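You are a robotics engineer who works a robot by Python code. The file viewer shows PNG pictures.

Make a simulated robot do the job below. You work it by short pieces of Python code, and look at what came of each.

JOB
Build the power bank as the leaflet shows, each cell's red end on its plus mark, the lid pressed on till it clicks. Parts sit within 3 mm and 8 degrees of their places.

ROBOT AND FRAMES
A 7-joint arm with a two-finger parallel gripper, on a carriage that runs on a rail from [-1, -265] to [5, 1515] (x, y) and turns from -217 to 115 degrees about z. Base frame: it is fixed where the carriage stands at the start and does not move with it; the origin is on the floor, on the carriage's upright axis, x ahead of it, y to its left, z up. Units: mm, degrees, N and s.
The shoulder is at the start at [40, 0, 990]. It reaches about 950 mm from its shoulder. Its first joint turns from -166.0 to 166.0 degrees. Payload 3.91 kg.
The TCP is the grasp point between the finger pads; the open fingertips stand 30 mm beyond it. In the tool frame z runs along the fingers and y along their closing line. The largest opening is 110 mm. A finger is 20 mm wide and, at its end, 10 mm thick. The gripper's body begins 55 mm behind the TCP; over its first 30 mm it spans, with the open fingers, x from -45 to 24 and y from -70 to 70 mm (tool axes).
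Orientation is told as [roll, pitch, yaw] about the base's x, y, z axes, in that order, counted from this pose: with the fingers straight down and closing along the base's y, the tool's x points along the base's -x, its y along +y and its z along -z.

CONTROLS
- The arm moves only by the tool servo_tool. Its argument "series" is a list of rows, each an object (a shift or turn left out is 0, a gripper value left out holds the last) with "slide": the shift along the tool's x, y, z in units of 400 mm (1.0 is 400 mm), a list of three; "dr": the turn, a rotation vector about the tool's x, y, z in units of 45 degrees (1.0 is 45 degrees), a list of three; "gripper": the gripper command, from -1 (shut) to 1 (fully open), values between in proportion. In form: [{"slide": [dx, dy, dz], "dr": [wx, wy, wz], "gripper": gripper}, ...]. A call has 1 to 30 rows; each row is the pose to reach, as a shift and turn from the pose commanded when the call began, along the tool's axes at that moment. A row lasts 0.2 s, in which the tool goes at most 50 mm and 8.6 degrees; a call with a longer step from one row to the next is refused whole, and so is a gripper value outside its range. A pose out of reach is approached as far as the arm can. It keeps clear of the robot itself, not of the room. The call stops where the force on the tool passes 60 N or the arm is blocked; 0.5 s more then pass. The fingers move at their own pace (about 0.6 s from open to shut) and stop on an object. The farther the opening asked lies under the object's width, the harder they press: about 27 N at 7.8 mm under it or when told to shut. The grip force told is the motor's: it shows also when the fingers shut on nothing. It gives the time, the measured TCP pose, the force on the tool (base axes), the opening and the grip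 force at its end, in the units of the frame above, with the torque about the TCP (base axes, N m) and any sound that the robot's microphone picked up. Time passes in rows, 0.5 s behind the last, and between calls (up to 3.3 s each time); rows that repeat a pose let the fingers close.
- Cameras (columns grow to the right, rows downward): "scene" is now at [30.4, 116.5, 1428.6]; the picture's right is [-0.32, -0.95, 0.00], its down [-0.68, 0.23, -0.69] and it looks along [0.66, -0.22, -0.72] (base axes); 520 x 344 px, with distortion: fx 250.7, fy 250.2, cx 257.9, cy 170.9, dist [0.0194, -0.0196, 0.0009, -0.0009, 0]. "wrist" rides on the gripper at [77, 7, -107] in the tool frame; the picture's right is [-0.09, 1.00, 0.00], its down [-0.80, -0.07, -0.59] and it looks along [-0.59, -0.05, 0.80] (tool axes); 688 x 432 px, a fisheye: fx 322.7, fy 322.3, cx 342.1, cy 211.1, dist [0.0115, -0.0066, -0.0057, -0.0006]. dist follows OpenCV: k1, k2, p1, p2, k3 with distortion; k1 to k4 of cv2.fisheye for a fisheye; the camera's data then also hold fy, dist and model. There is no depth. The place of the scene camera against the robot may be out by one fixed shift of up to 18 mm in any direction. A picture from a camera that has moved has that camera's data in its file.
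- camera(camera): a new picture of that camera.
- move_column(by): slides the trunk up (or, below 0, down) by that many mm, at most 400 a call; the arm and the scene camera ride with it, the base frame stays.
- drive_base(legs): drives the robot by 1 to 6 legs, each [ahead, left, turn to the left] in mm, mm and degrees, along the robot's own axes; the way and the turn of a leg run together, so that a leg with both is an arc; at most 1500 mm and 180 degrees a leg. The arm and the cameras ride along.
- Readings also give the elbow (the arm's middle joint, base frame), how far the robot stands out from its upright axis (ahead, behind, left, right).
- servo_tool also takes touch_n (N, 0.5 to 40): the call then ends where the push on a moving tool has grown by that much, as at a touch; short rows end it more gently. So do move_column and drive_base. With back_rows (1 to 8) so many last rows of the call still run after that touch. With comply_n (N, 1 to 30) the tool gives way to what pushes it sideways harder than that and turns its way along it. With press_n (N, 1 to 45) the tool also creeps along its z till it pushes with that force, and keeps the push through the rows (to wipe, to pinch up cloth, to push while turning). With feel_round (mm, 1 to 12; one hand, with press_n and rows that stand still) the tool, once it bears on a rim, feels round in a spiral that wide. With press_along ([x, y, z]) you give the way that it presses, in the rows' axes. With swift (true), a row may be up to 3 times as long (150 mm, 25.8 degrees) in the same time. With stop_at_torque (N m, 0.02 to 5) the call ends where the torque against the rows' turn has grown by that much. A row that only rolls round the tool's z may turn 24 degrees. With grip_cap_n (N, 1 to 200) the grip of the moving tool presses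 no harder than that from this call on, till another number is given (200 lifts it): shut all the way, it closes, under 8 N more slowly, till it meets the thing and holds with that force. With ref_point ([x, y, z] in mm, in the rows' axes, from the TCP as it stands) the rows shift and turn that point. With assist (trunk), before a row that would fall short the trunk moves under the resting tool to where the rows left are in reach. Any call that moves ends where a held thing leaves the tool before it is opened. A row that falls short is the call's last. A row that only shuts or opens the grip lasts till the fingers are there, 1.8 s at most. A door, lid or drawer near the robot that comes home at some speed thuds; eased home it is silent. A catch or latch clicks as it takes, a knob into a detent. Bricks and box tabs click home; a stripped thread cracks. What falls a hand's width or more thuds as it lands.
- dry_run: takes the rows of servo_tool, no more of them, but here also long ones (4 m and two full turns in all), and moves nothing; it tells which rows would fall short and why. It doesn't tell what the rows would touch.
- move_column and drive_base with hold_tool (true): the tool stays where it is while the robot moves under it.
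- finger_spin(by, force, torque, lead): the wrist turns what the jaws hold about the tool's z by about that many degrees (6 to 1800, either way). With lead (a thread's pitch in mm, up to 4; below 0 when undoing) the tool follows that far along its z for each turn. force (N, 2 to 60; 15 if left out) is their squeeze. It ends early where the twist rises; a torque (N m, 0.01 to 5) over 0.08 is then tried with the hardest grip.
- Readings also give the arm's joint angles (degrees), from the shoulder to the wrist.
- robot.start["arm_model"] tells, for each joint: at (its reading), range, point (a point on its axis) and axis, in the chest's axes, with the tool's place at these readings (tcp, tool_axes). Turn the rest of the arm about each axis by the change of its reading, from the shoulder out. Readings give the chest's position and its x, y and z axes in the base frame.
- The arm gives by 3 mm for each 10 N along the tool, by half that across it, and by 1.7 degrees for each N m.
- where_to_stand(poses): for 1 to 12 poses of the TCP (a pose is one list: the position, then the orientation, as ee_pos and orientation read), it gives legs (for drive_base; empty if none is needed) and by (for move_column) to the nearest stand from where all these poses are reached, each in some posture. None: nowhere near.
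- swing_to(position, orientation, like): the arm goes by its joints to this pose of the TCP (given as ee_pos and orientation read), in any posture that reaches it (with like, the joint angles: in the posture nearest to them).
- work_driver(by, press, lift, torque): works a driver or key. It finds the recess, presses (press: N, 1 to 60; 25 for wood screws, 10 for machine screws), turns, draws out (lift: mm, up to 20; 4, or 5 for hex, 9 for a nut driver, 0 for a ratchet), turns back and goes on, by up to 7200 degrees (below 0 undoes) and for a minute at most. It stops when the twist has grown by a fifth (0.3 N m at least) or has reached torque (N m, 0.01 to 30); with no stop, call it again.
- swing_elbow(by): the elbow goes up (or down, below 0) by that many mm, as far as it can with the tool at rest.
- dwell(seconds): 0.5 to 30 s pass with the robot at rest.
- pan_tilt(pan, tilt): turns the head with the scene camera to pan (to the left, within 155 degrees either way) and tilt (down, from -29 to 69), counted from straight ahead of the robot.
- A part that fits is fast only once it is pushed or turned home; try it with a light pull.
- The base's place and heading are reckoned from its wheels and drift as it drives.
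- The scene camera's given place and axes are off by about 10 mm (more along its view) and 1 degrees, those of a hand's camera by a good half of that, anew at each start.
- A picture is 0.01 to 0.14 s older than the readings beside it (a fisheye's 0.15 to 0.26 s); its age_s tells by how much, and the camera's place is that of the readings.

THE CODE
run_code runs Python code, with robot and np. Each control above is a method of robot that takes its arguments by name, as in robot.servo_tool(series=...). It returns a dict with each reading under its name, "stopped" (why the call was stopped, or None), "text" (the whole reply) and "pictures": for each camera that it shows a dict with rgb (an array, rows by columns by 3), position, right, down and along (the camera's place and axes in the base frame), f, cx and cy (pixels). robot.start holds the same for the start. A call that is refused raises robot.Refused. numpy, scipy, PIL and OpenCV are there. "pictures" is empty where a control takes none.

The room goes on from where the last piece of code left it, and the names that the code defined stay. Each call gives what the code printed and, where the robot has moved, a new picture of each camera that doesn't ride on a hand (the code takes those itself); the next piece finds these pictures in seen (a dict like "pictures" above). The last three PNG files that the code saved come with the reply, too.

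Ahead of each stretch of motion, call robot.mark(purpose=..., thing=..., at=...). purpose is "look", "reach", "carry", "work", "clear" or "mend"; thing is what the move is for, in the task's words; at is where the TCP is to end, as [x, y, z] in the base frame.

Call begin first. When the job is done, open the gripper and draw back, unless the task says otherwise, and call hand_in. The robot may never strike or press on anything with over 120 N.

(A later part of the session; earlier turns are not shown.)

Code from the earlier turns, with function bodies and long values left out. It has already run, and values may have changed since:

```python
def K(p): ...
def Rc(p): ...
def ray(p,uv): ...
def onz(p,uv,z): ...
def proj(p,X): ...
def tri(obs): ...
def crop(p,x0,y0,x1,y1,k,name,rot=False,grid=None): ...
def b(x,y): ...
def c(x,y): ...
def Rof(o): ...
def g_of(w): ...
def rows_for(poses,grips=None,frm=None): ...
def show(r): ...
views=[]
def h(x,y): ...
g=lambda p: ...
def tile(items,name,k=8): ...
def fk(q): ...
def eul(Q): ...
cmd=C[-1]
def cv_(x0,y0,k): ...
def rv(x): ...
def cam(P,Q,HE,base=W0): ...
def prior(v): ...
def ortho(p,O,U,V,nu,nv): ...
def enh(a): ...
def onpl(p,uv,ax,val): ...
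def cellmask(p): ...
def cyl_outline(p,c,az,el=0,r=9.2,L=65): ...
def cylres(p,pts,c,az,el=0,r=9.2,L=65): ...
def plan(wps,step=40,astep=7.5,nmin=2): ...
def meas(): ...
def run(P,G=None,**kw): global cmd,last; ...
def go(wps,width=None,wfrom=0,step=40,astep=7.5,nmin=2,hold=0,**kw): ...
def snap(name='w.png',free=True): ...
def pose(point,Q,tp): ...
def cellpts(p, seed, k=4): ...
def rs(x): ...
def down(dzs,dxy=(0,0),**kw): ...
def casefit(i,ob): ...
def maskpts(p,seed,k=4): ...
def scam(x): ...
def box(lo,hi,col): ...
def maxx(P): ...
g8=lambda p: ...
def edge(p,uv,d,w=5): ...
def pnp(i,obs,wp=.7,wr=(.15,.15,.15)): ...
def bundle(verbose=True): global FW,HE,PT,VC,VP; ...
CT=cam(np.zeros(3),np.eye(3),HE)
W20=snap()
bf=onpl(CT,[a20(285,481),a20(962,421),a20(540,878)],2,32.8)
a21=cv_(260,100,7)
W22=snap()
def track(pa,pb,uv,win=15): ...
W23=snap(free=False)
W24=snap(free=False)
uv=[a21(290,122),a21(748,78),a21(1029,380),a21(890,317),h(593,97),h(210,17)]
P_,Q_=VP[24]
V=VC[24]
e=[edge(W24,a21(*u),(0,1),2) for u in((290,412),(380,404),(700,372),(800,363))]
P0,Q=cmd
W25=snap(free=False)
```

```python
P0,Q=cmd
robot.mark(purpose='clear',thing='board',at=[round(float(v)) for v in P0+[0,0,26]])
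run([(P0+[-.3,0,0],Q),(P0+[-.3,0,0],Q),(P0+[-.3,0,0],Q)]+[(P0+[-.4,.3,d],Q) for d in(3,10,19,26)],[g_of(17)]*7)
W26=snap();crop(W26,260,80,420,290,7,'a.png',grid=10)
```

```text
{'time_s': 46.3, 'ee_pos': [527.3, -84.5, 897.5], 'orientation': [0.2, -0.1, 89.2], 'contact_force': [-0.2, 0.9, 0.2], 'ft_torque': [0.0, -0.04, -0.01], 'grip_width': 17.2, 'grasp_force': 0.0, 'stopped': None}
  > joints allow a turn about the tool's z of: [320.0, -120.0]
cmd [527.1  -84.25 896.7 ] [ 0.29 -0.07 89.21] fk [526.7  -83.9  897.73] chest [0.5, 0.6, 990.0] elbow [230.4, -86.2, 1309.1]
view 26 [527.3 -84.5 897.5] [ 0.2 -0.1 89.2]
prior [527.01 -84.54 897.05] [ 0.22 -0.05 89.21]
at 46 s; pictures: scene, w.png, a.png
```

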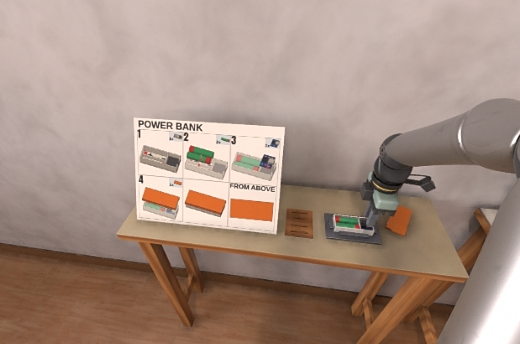

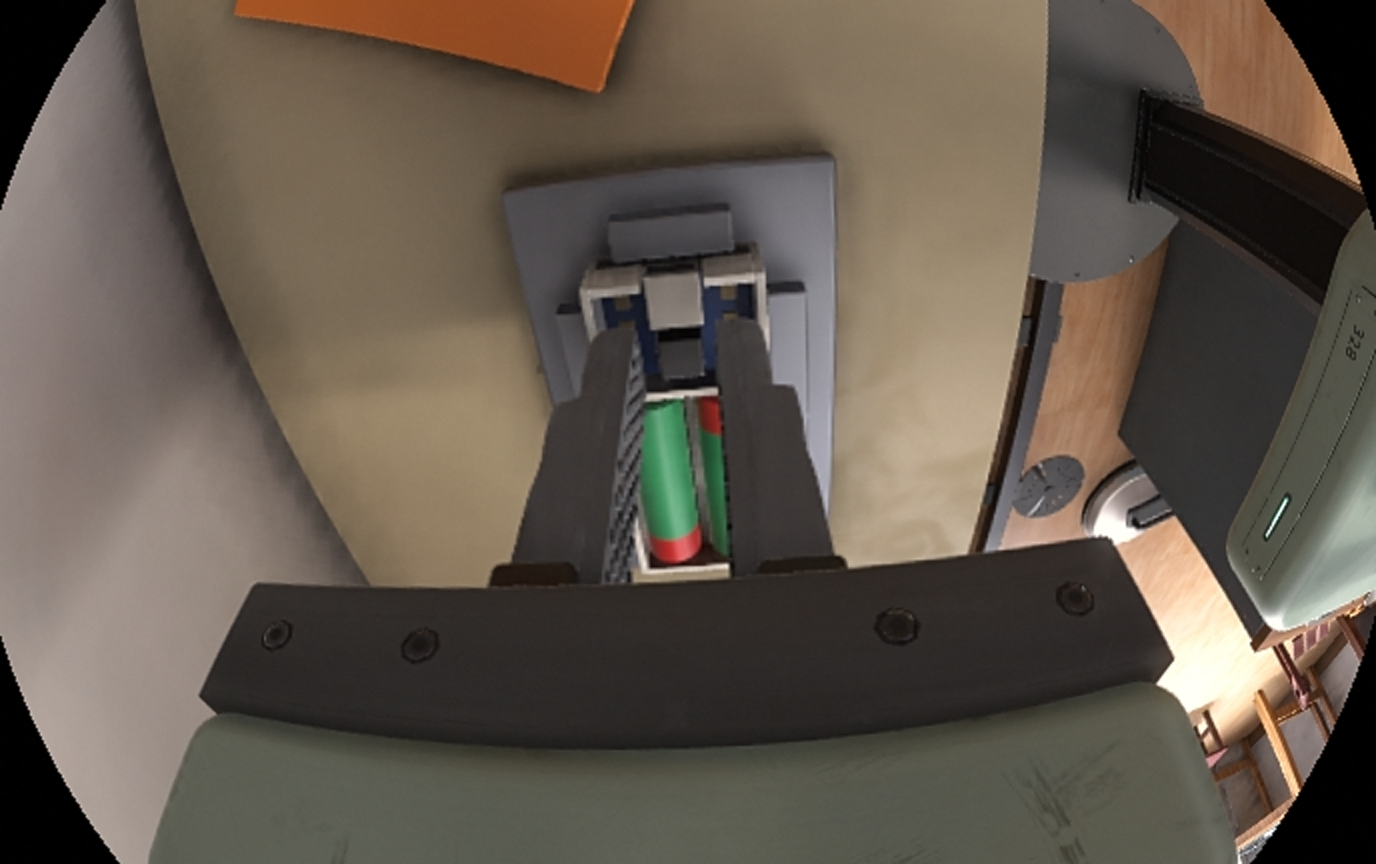

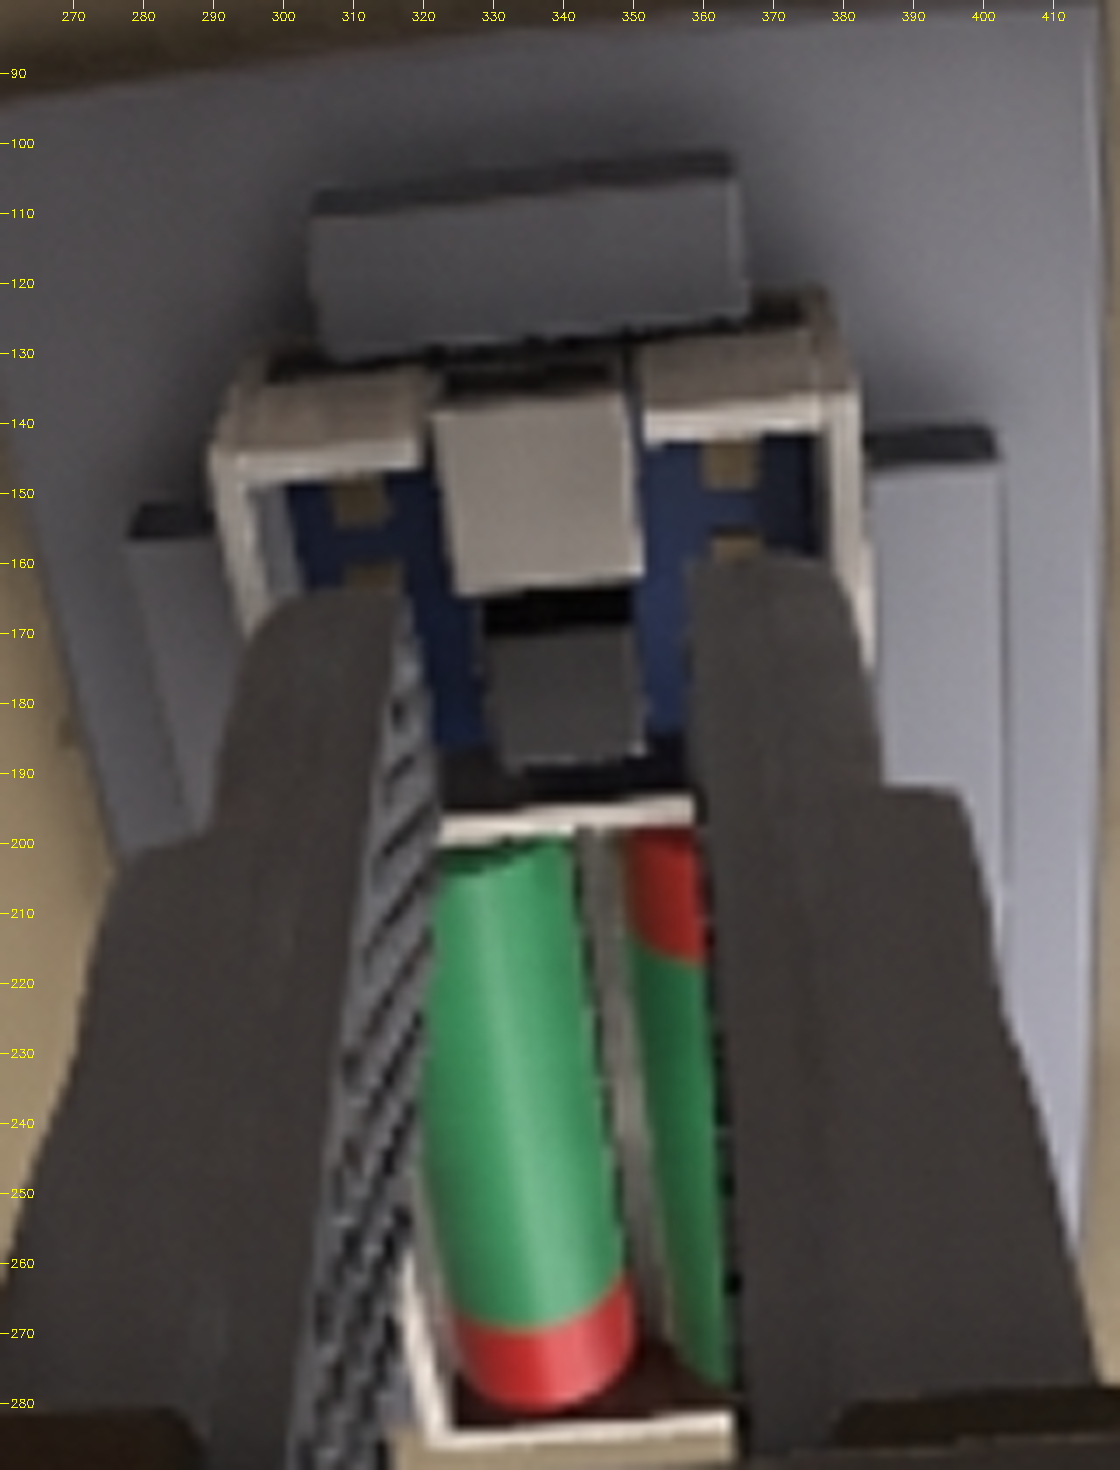

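```python
Q7=Rof([0,0,-26.5]);LC=np.array([577.6,-191.0,829.4])
g4=pose(LC,Q7,[0,0,23.5]);pre4=pose(LC,Q7,[0,0,52])
robot.mark(purpose='reach',thing='lid',at=[round(float(v)) for v in g4[:3]])
go([[553,-140,897,0,0,30],pre4],width=72,wfrom=2,astep=8)
last=robot.dwell(seconds=0.5)
W27=snap();crop(W27,260,40,420,290,6,'a.png',grid=10)
```

```text
{'time_s': 50.0, 'ee_pos': [577.4, -191.3, 882.2], 'orientation': [0.2, 0.0, -26.4], 'contact_force': [0.2, 0.1, 0.2], 'ft_torque': [0.02, 0.01, 0.0], 'grip_width': 72.2, 'grasp_force': 0.2, 'stopped': None}
  > joints allow a turn about the tool's z of: [200.0, -220.0]
cmd [ 577.6 -191.   881.4] [  0.    0.  -26.5] fk [ 576.96 -191.25  881.6 ] chest [0.6, 0.6, 990.0] elbow [287.0, -73.3, 1273.8]
view 27 [ 577.4 -191.4  882.1] [  0.1   0.  -26.3]
prior [ 576.5  -191.37  881.79] [  0.07  -0.05 -26.33]
at 50 s; pictures: scene, w.png, a.png
```

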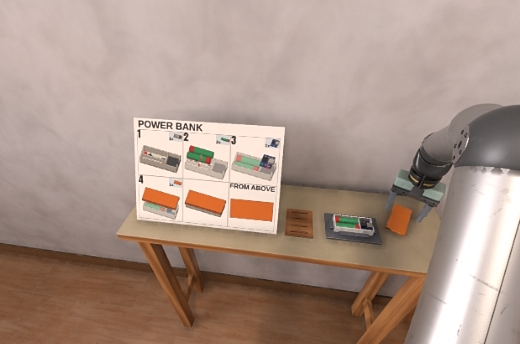

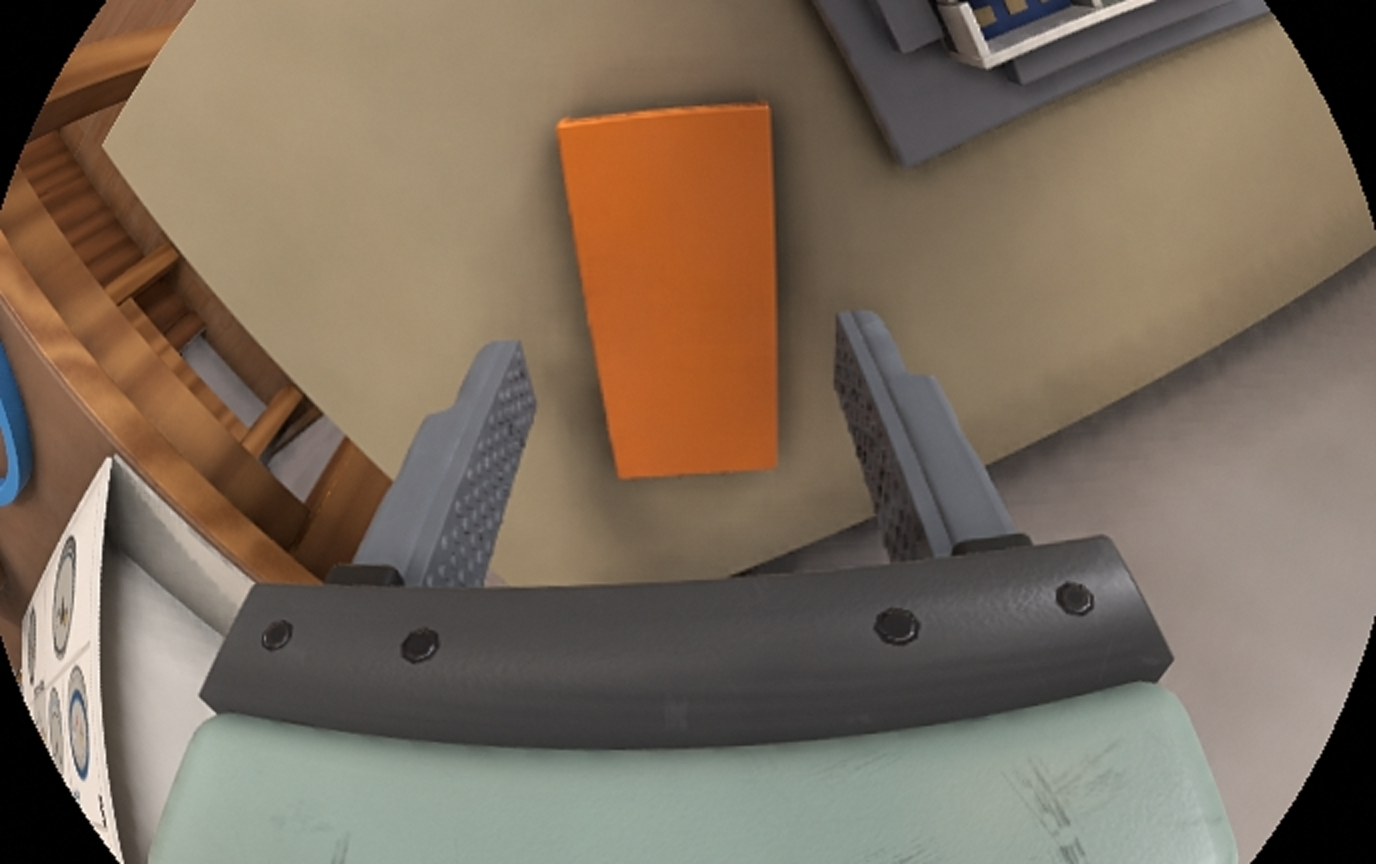

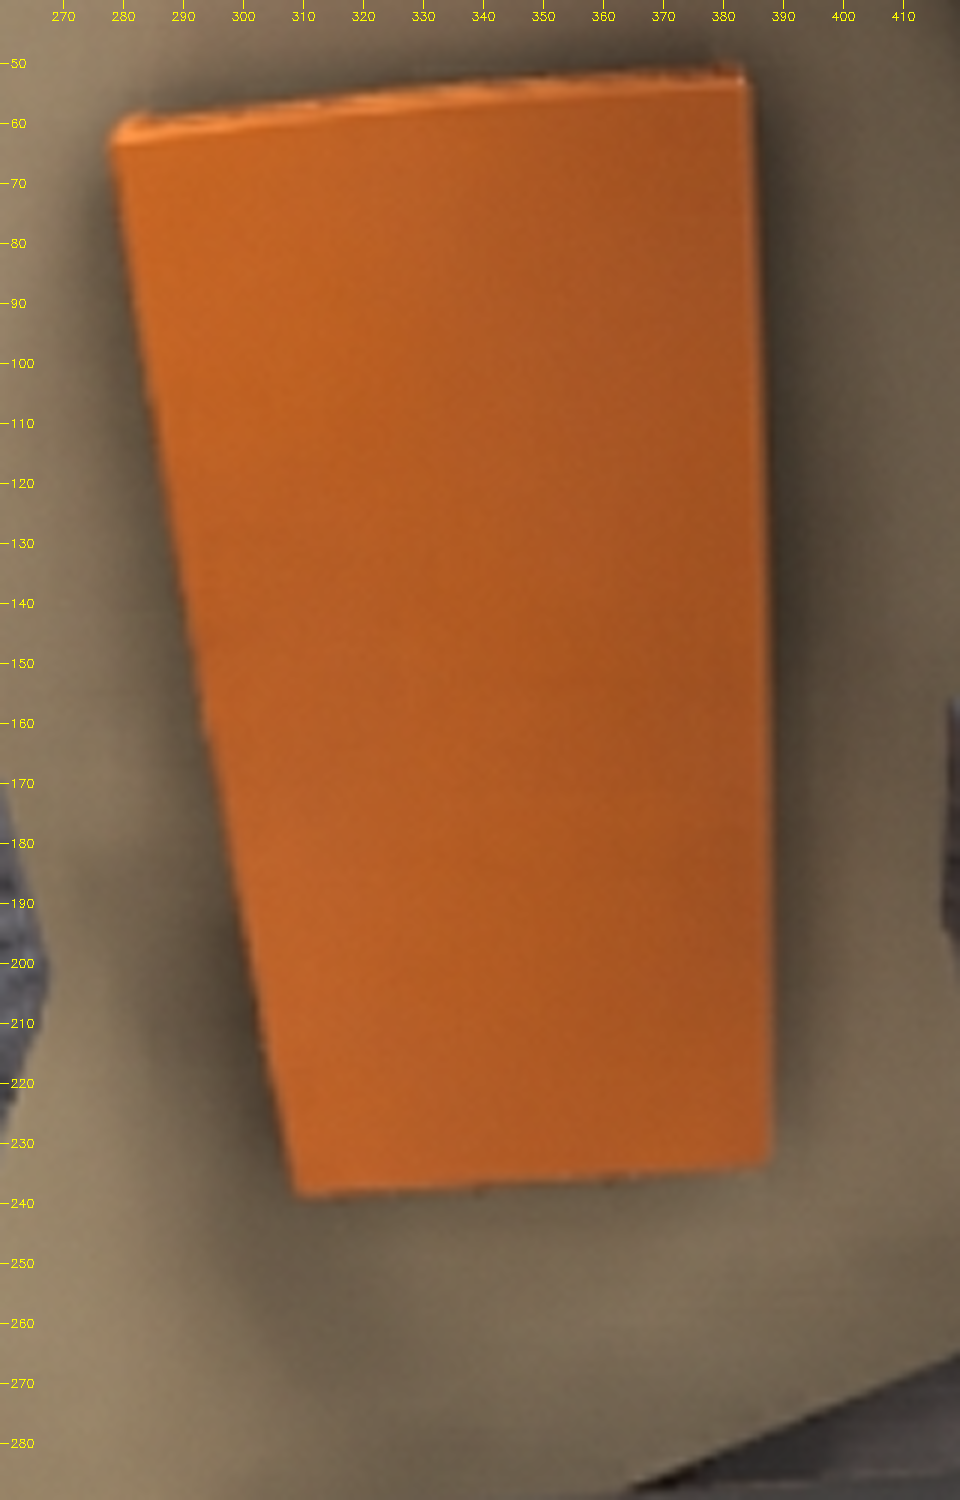

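```python
a27=cv_(260,40,6);P_,Q_=VP[27]
lc=[a27(107,145),a27(751,88),a27(773,1164),a27(296,1198)]
L=(onz(VC[27],lc,829.4)-P_)@Q_;print(L,L.mean(0))
m=L.mean(0);ang=np.degrees(np.arctan2((L[0,1]+L[1,1]-L[2,1]-L[3,1]),(L[0,0]+L[1,0]-L[2,0]-L[3,0])));print(ang)
assert abs(m[0])<3 and abs(m[1])<3 and abs(ang)<2
P0,Q=cmd
tgt=list(P0+Q@[m[0],m[1],m[2]-23.8])+list(eul(Q@rv([0,0,ang])))
P=plan([tgt],step=12);G=[g_of(60)]*len(P)
P+=[P[-1]]*2;G+=[g_of(60),-1]
run(P,G)
W28=snap();crop(W28,260,40,420,290,6,'a.png',grid=10)
```

```text
[[ 53.75 -24.31  52.32]
 [ 53.15  25.93  52.38]
 [-54.81  25.07  52.47]
 [-54.83 -25.17  52.41]] [-0.69  0.38 52.39]
0.45592237394740687
{'time_s': 52.4, 'ee_pos': [577.7, -189.9, 851.2], 'orientation': [0.2, -0.1, -26.7], 'contact_force': [0.2, 0.1, 1.2], 'ft_torque': [0.0, 0.03, 0.01], 'grip_width': 49.4, 'grasp_force': 27.4, 'stopped': None}
  > mean force: [-0.05, 0.0, 0.1]
  > joints allow a turn about the tool's z of: [200.0, -220.0]
cmd [ 578.38 -190.97  852.81] [  0.     0.   -26.96] fk [ 577.31 -191.66  852.95] chest [0.6, 0.6, 990.0] elbow [301.4, -76.5, 1258.9]
view 28 [ 577.7 -189.9  851.2] [  0.2  -0.1 -26.7]
prior [ 577.47 -190.99  851.85] [  0.08  -0.07 -26.82]
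at 52 s; pictures: scene, w.png, a.png
```

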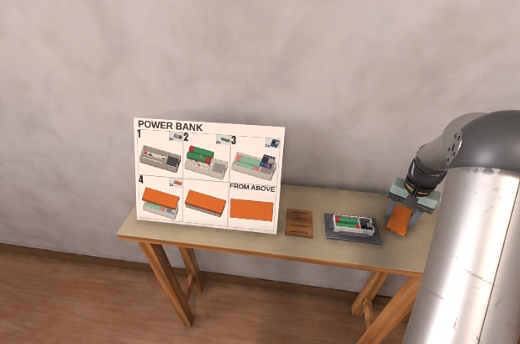

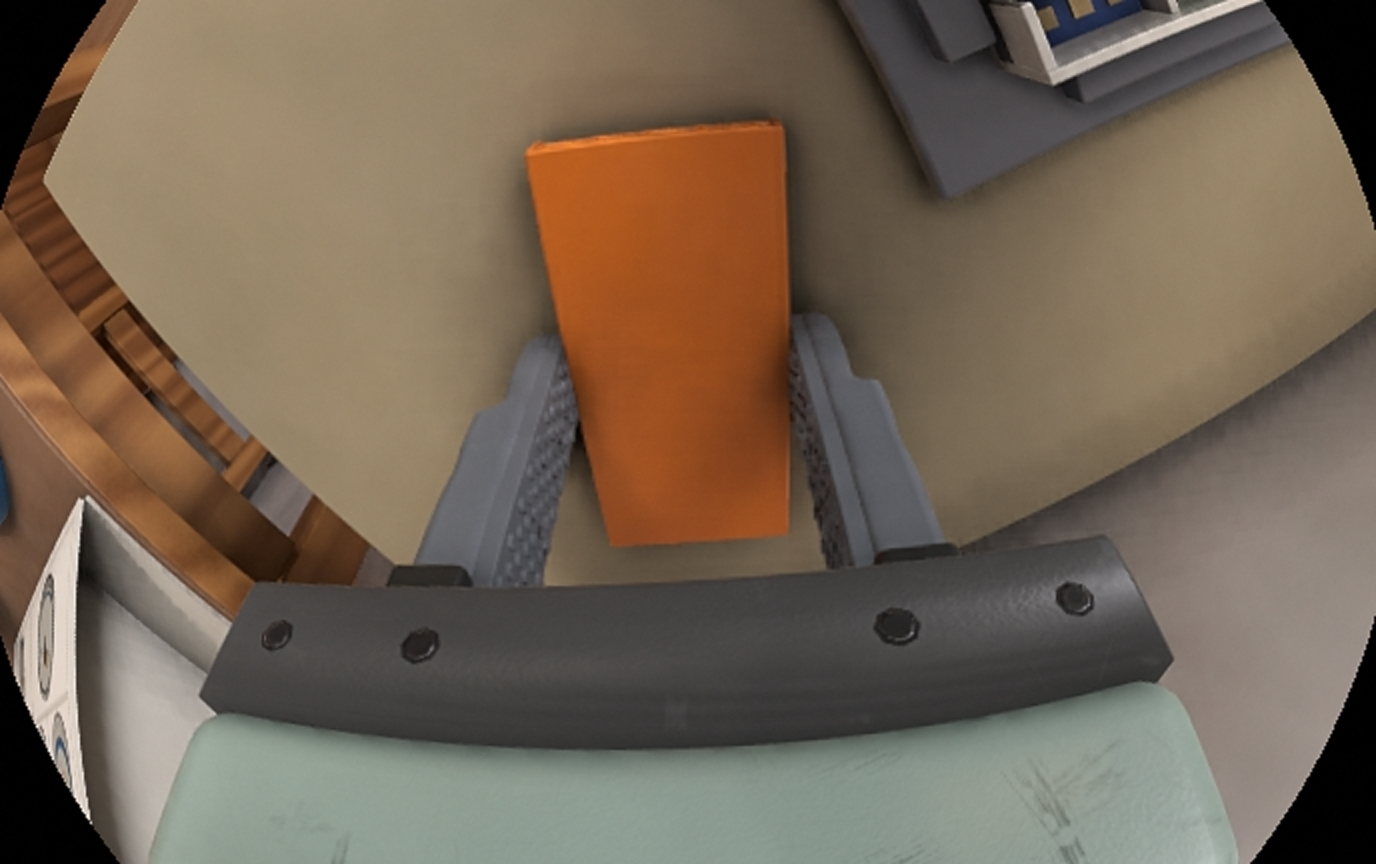

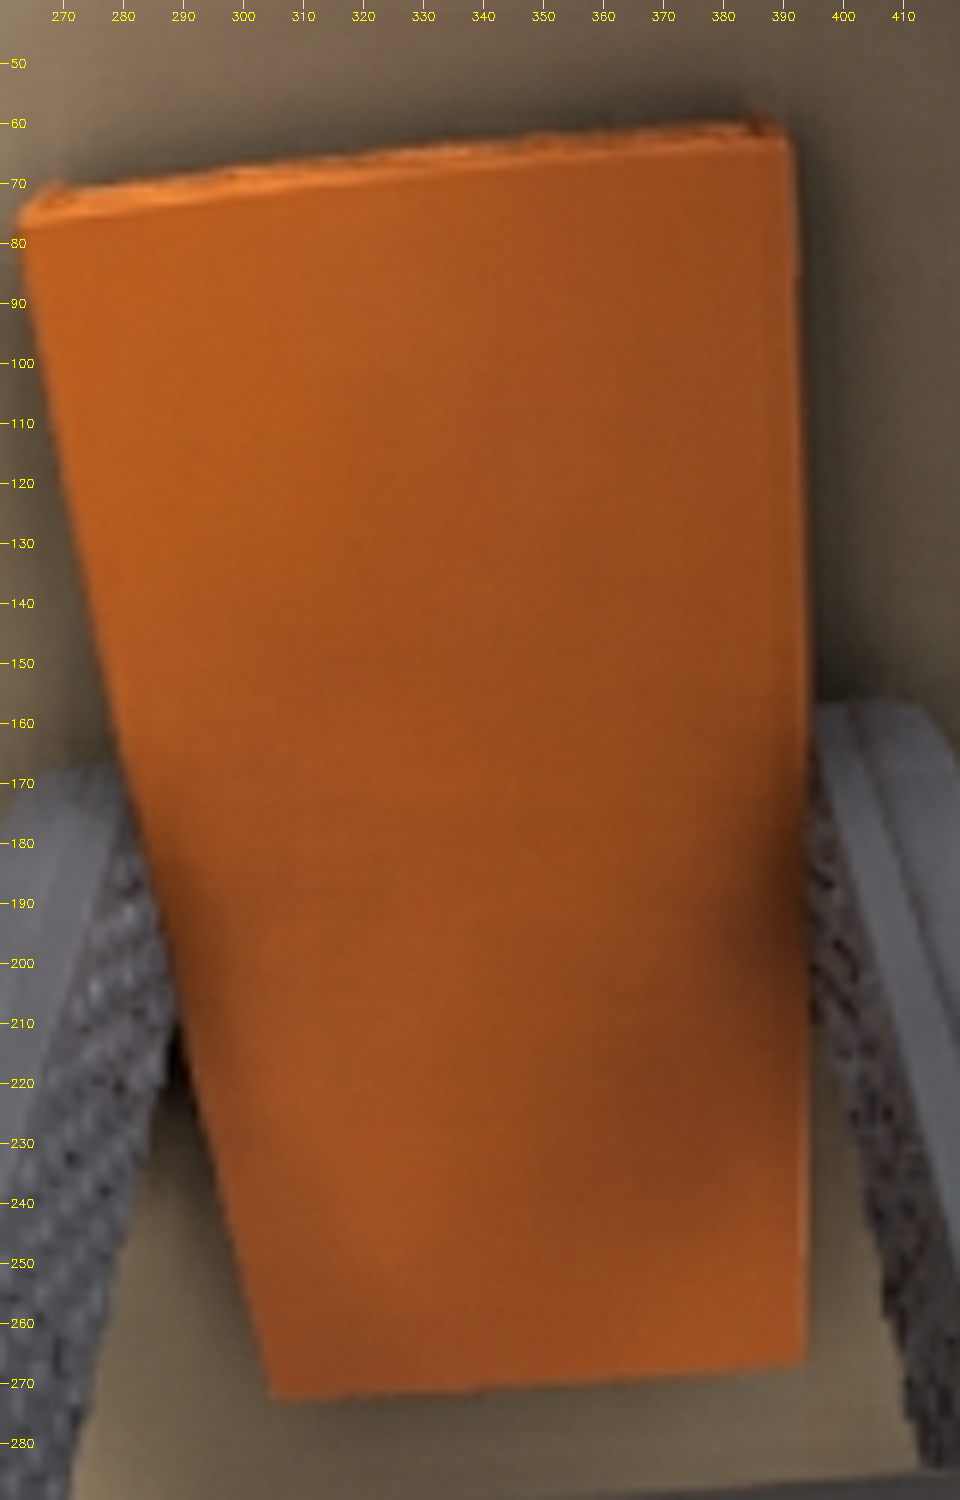

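```python
lc28=[a27(16,229),a27(795,148),a27(808,1362),a27(271,1402)]
for zt in(22.5,23.2,24): 
    L=onpl(CT,lc28,2,zt);print(zt,L[:,:2].round(2).tolist(),L.mean(0),'size',(L[0,0]+L[1,0]-L[2,0]-L[3,0])/2,L[1,1]-L[0,1],L[2,1]-L[3,1])
a26=cv_(260,80,7)
pnp(26,{'blk_r1':a26(308,218),'blk_r2':a26(740,176),'blk_n1':a26(1005,460),'plate_fr':h(502,193),'plate_nr':h(835,158),'lid_nl':h(601,94),'lid_fl':h(234,15)},wp=2.5)
cs=onz(VC[26],[a26(208,447),a26(857,392),a26(876,660),a26(428,1451),a26(250,645),a26(731,1432)],849.3);print(cs)
for i,us in((27,[(1000,64),(1080,31),(1140,8)]),(28,[(1065,81),(1150,42),(1240,8)])):
    print(i,onz(VC[i],[edge(views[i],h(*u),(.4,.9),2.5) for u in us],849.3).round(2).tolist())
Q8=Rof([0,0,89.6]);lmid=onpl(CT,lc28,2,23.2).mean(0)
w3=pose([526.9,-46.4,868.5],Q8,lmid);print(w3)
robot.mark(purpose='carry',thing='lid',at=[round(float(v)) for v in np.array(w3[:3])-[0,0,16]])
go([list(cmd[0]+[-1,3,26])+[0,0,-21],[560,-140,897,0,0,20],w3],step=20,astep=8)
last=robot.dwell(seconds=0.5)
W29=snap();crop(W29,245,10,415,110,9,'a.png',grid=10)
S=robot.camera(camera='scene')['pictures']['scene'];crop(S,315,170,395,250,12,'b.png',grid=10)
```

```text
22.5 [[53.71, -24.69], [53.79, 25.2], [-53.46, 25.17], [-54.2, -25.02]] [-0.04  0.16 22.5 ] size 107.58203063216305 49.88120743415438 50.190645729825455
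23.2 [[53.58, -24.88], [53.66, 25.29], [-54.2, 25.26], [-54.95, -25.22]] [-0.48  0.11 23.2 ] size 108.19312702141247 50.164546813187265 50.47574280597623
24 [[53.42, -25.09], [53.51, 25.39], [-55.05, 25.37], [-55.8, -25.44]] [-0.98  0.06 24.  ] size 108.89152289484036 50.48836324636768 50.80156803586283
pnp [527.06 -84.48 892.47] [ 0.28 -0.13 89.16] [ 0.38  0.82  0.09 -0.28 -0.21  0.24  0.54  0.76 -0.44  0.22 -0.68 -1.53
  0.41 -0.23]
[[ 549.94 -100.16  849.3 ]
 [ 504.74  -99.27  849.3 ]
 [ 504.34  -77.72  849.3 ]
 [ 550.34    6.21  849.3 ]
 [ 549.89  -84.04  849.3 ]
 [ 520.67    6.61  849.3 ]]
27 [[549.36, -95.79, 849.3], [549.35, -73.47, 849.3], [549.32, -54.49, 849.3]]
28 [[549.88, -96.39, 849.3], [549.81, -75.34, 849.3], [549.87, -47.93, 849.3]]
[np.float64(527.0107212356563), np.float64(-46.87887740523883), np.float64(891.7), np.float64(0.0), np.float64(0.0), np.float64(89.6)]
{'time_s': 56.2, 'ee_pos': [526.0, -47.9, 891.9], 'orientation': [-0.4, 0.1, 89.6], 'contact_force': [-0.4, 0.0, -1.3], 'ft_torque': [0.01, 0.01, 0.0], 'grip_width': 49.4, 'grasp_force': 27.0, 'stopped': None}
  > joints allow a turn about the tool's z of: [320.0, -130.0]
cmd [527.01 -46.88 891.7 ] [ 0.   0.  89.6] fk [525.87 -47.76 891.97] chest [0.6, 0.6, 990.0] elbow [234.0, -69.5, 1310.6]
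view 29 [526.2 -47.9 892. ] [-0.4  0.  89.5]
prior [526.65 -47.91 892.14] [-0.27  0.03 89.53]
at 57 s; pictures: scene, w.png, a.png, b.png
```

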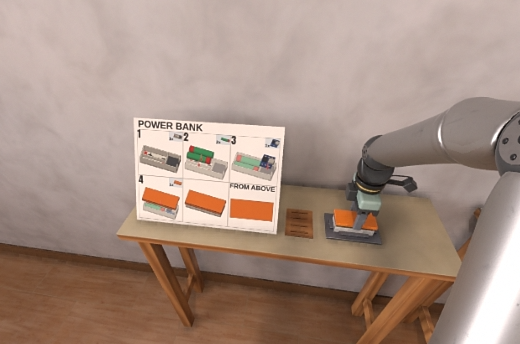

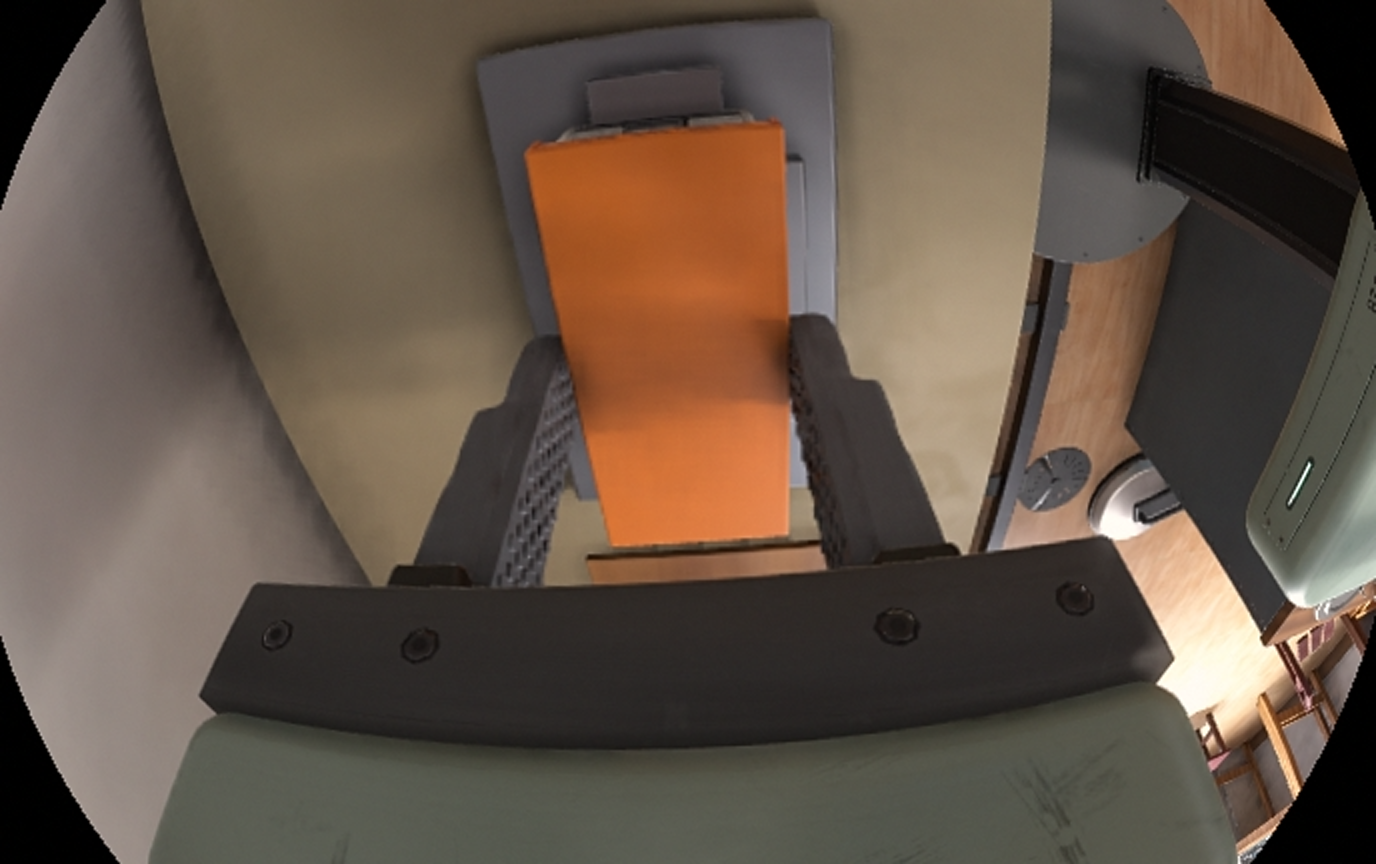

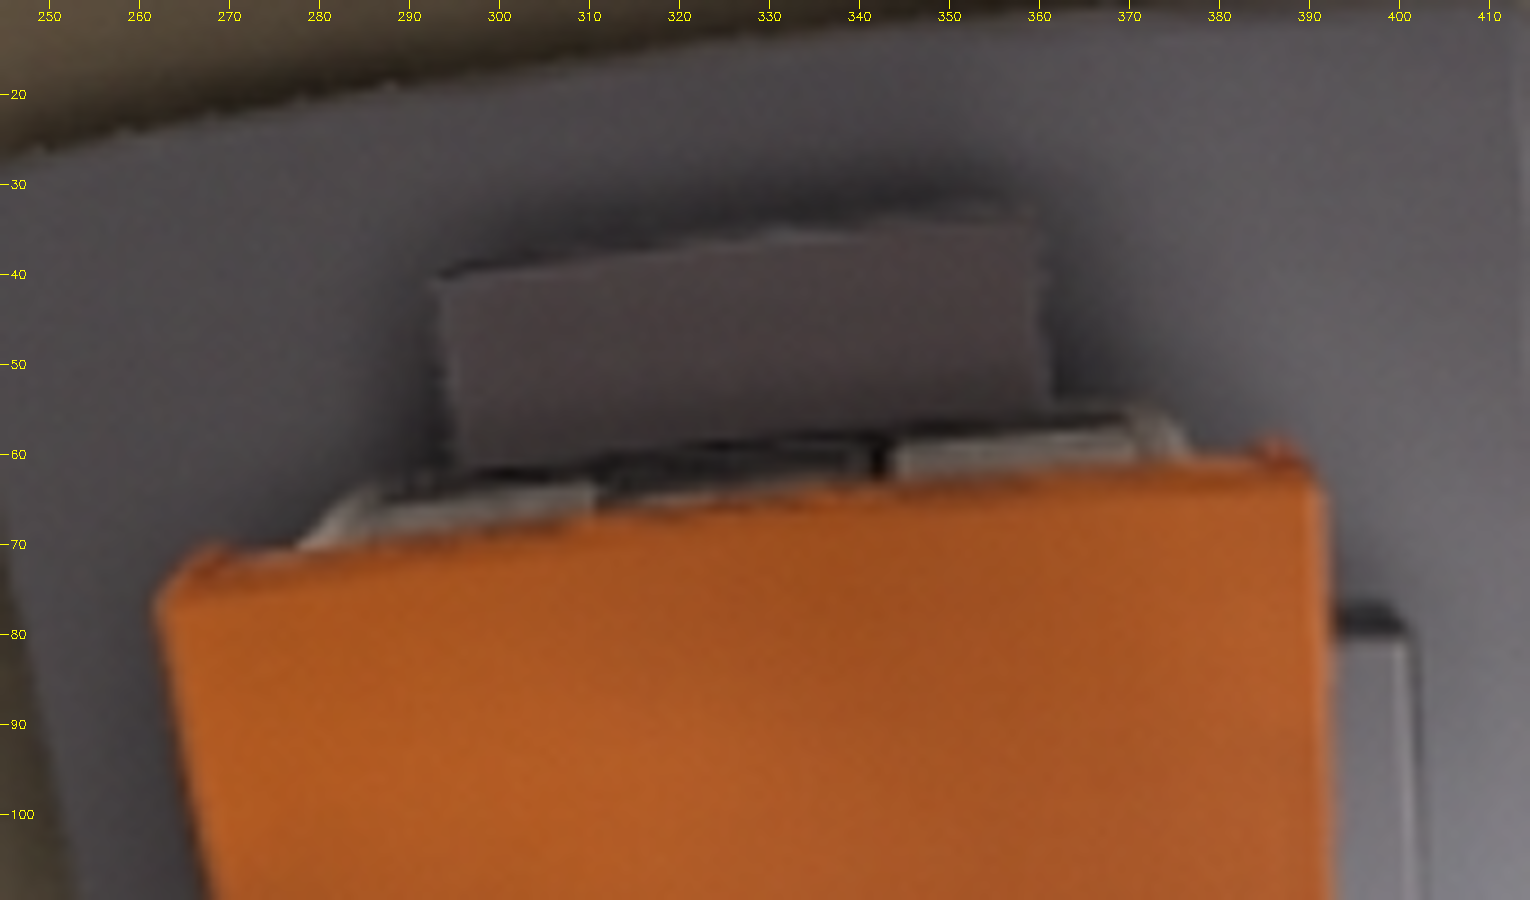

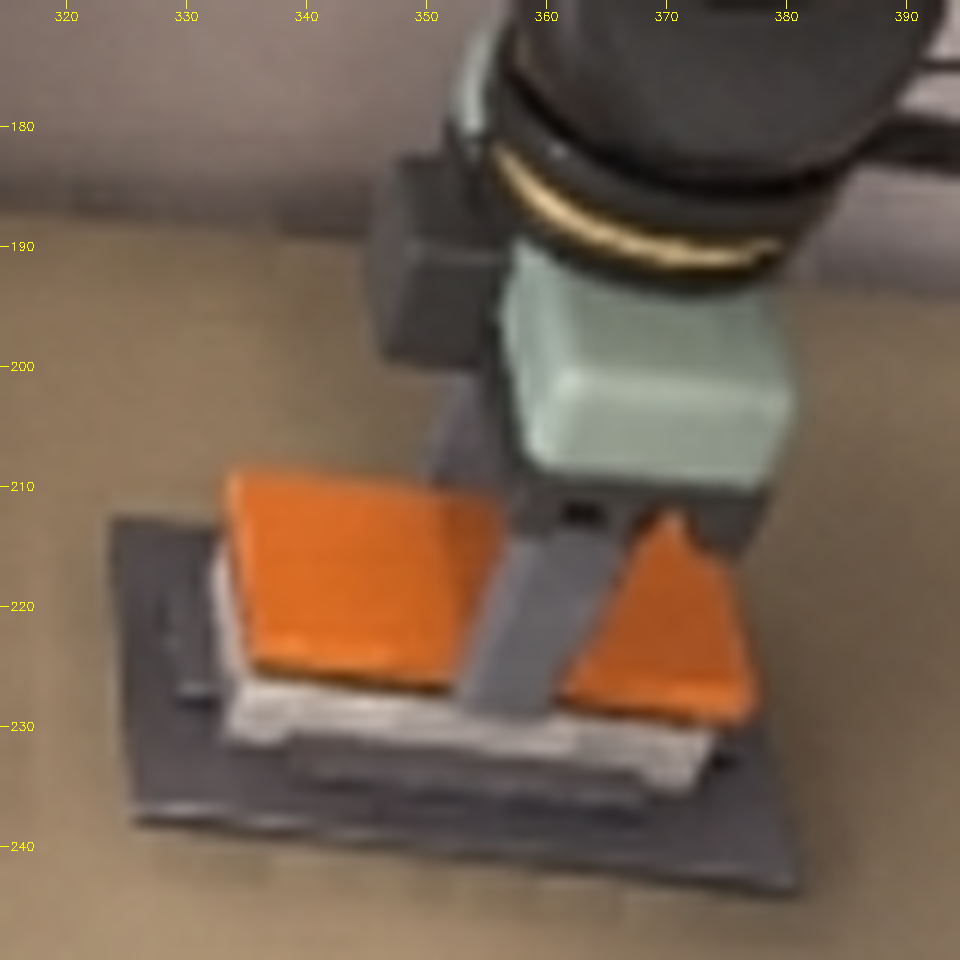

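```python
a29=cv_(245,10,9)
print('prior',VP[29][0])
V=VC[29]
print('blk',onz(V,[a29(432,285),a29(1040,222),a29(1413,638)],833.6),PT['blk_r1'],PT['blk_r2'],PT['blk_n1'])
print('table edges',onz(V,[edge(W29,h(*u),(1,0),5) for u in [(150,50),(230,310),(355,555),(1051,40),(1033,250)]],817.4)[:,:2].round(1).tolist())
print('blk side',onz(V,[edge(W29,h(*u),(1,0),2) for u in [(804,175),(806,240),(806,300)]],833.6)[:,:2].round(2).tolist())
print('notch bottom',onz(V,[a29(596,481),a29(897,442)],836.4),'wall bottom',onz(V,[edge(W29,a29(480,494),(0,1),2),edge(W29,a29(1030,432),(0,1),2)],836.4))
ye=onz(V,[edge(W29,a29(480,494),(0,1),2),edge(W29,a29(1030,432),(0,1),2)],836.4)[:,1]
print('far edge',onpl(V,[a29(300,545),a29(335,512)],1,ye[0]),'near edge',onpl(V,[a29(1191,452),a29(1178,422)],1,ye[1]))
P_,Q_=VP[29];L=onpl(CT,lc28,2,23.2)@Q_.T+P_;print('lid',L,L.mean(0))
print('skirt bottoms',onpl(CT,[a29(203,545),a29(228,548),a29(1255,441),a29(1288,438)],2,32.7)@Q_.T+P_,'front lower edge',onpl(CT,[a29(750,497),a29(1030,468)],2,25.7)@Q_.T+P_)
# same features in the earlier settled picture 25
print('v25',onz(VC[25],[a21(433,358),a21(668,338)],836.4),onz(VC[25],[a21(180,463),a21(919,405),a21(924,650)],849.3),onz(VC[25],[a21(283,198),a21(770,147),a21(1059,460)],833.6))
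```

```text
prior [526.65 -47.91 892.14]
blk [[ 543.05 -111.02  833.6 ]
 [ 510.85 -110.69  833.6 ]
 [ 492.25  -86.03  833.6 ]] [ 542.5  -110.6   834.05] [ 510.84 -110.45  832.75] [492.18 -85.65 833.88]
table edges [[687.6, -162.1], [687.9, -62.6], [688.2, 62.5], [416.1, -119.1], [416.1, -53.2]]
blk side [[492.52, -82.56], [492.39, -64.81], [492.01, -47.17]]
notch bottom [[535.49 -99.36 836.4 ]
 [519.46 -99.68 836.4 ]] wall bottom [[541.74 -99.43 836.4 ]
 [512.47 -99.54 836.4 ]]
far edge [[550.14 -99.43 844.06]
 [549.94 -99.43 835.06]] near edge [[504.87 -99.54 846.17]
 [504.66 -99.54 836.4 ]]
lid [[ 551.19 -101.71  869.09]
 [ 501.03 -101.38  868.85]
 [ 501.95    6.48  868.79]
 [ 552.43    6.81  869.03]] [526.65 -47.45 868.94]
skirt bottoms [[ 551.16 -102.85  859.59]
 [ 550.01 -102.51  859.58]
 [ 503.   -102.17  859.36]
 [ 501.5  -102.22  859.36]] front lower edge [[ 525.4  -102.78  866.47]
 [ 513.39 -102.88  866.41]]
v25 [[534.74 -99.21 836.4 ]
 [519.19 -98.96 836.4 ]] [[ 549.78 -100.05  849.3 ]
 [ 504.29  -99.07  849.3 ]
 [ 504.45  -81.17  849.3 ]] [[ 543.21 -110.67  833.6 ]
 [ 511.43 -110.68  833.6 ]
 [ 492.68  -85.72  833.6 ]]
at 57 s; pictures: none, as the robot has not moved
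```

```python
P0,Q=cmd;Qn=rv([0,0,.3])@Q
run([(P0+[.7,1.1,-2],Qn)]+[(P0+[.9,1.4,-d],Qn) for d in(5,7.5,9,10.2,11.4,12.6,13.8,15,16.2,17.4,18.6)],touch_n=4)
last=robot.dwell(seconds=0.5);show(last)
W30=snap(free=False);crop(W30,245,10,415,110,9,'a.png',grid=10)
S=robot.camera(camera='scene')['pictures']['scene'];crop(S,315,170,395,250,12,'b.png',grid=10)
```

```text
{'time_s': 59.7, 'ee_pos': [527.7, -45.4, 876.5], 'orientation': [-0.3, 0.1, 89.9], 'contact_force': [-0.4, -0.3, 0.6], 'ft_torque': [-0.01, 0.03, -0.02], 'grip_width': 49.4, 'grasp_force': 27.4, 'stopped': "stopped in row 12: the force on the tool changed by as much as was asked; the commanded pose now lies on the row's line, as far along as the tool got"}
  > joints allow a turn about the tool's z of: [320.0, -130.0]
  > stopped in row 12: the force on the tool changed by as much as was asked; the commanded pose now lies on the row's line, as far along as the tool got
cmd [527.32 -45.65 876.52] [-0.26  0.06 89.88] fk [526.94 -45.9  876.54] chest [0.6, 0.6, 990.0] elbow [243.8, -69.5, 1304.7]
{'time_s': 60.2, 'ee_pos': [527.7, -45.4, 876.5], 'orientation': [-0.3, 0.1, 89.9], 'contact_force': [-0.2, -0.3, 1.4], 'ft_torque': [-0.03, 0.05, -0.04], 'grip_width': 49.4, 'grasp_force': 26.9, 'stopped': None}
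  > mean force: [0.17, 0.03, 0.53]
view 30 [527.7 -45.4 876.5] [-0.3  0.1 89.9]
prior [527.51 -46.12 876.33] [-0.31  0.09 89.91]
at 60 s; pictures: scene, w.png, a.png, b.png
```

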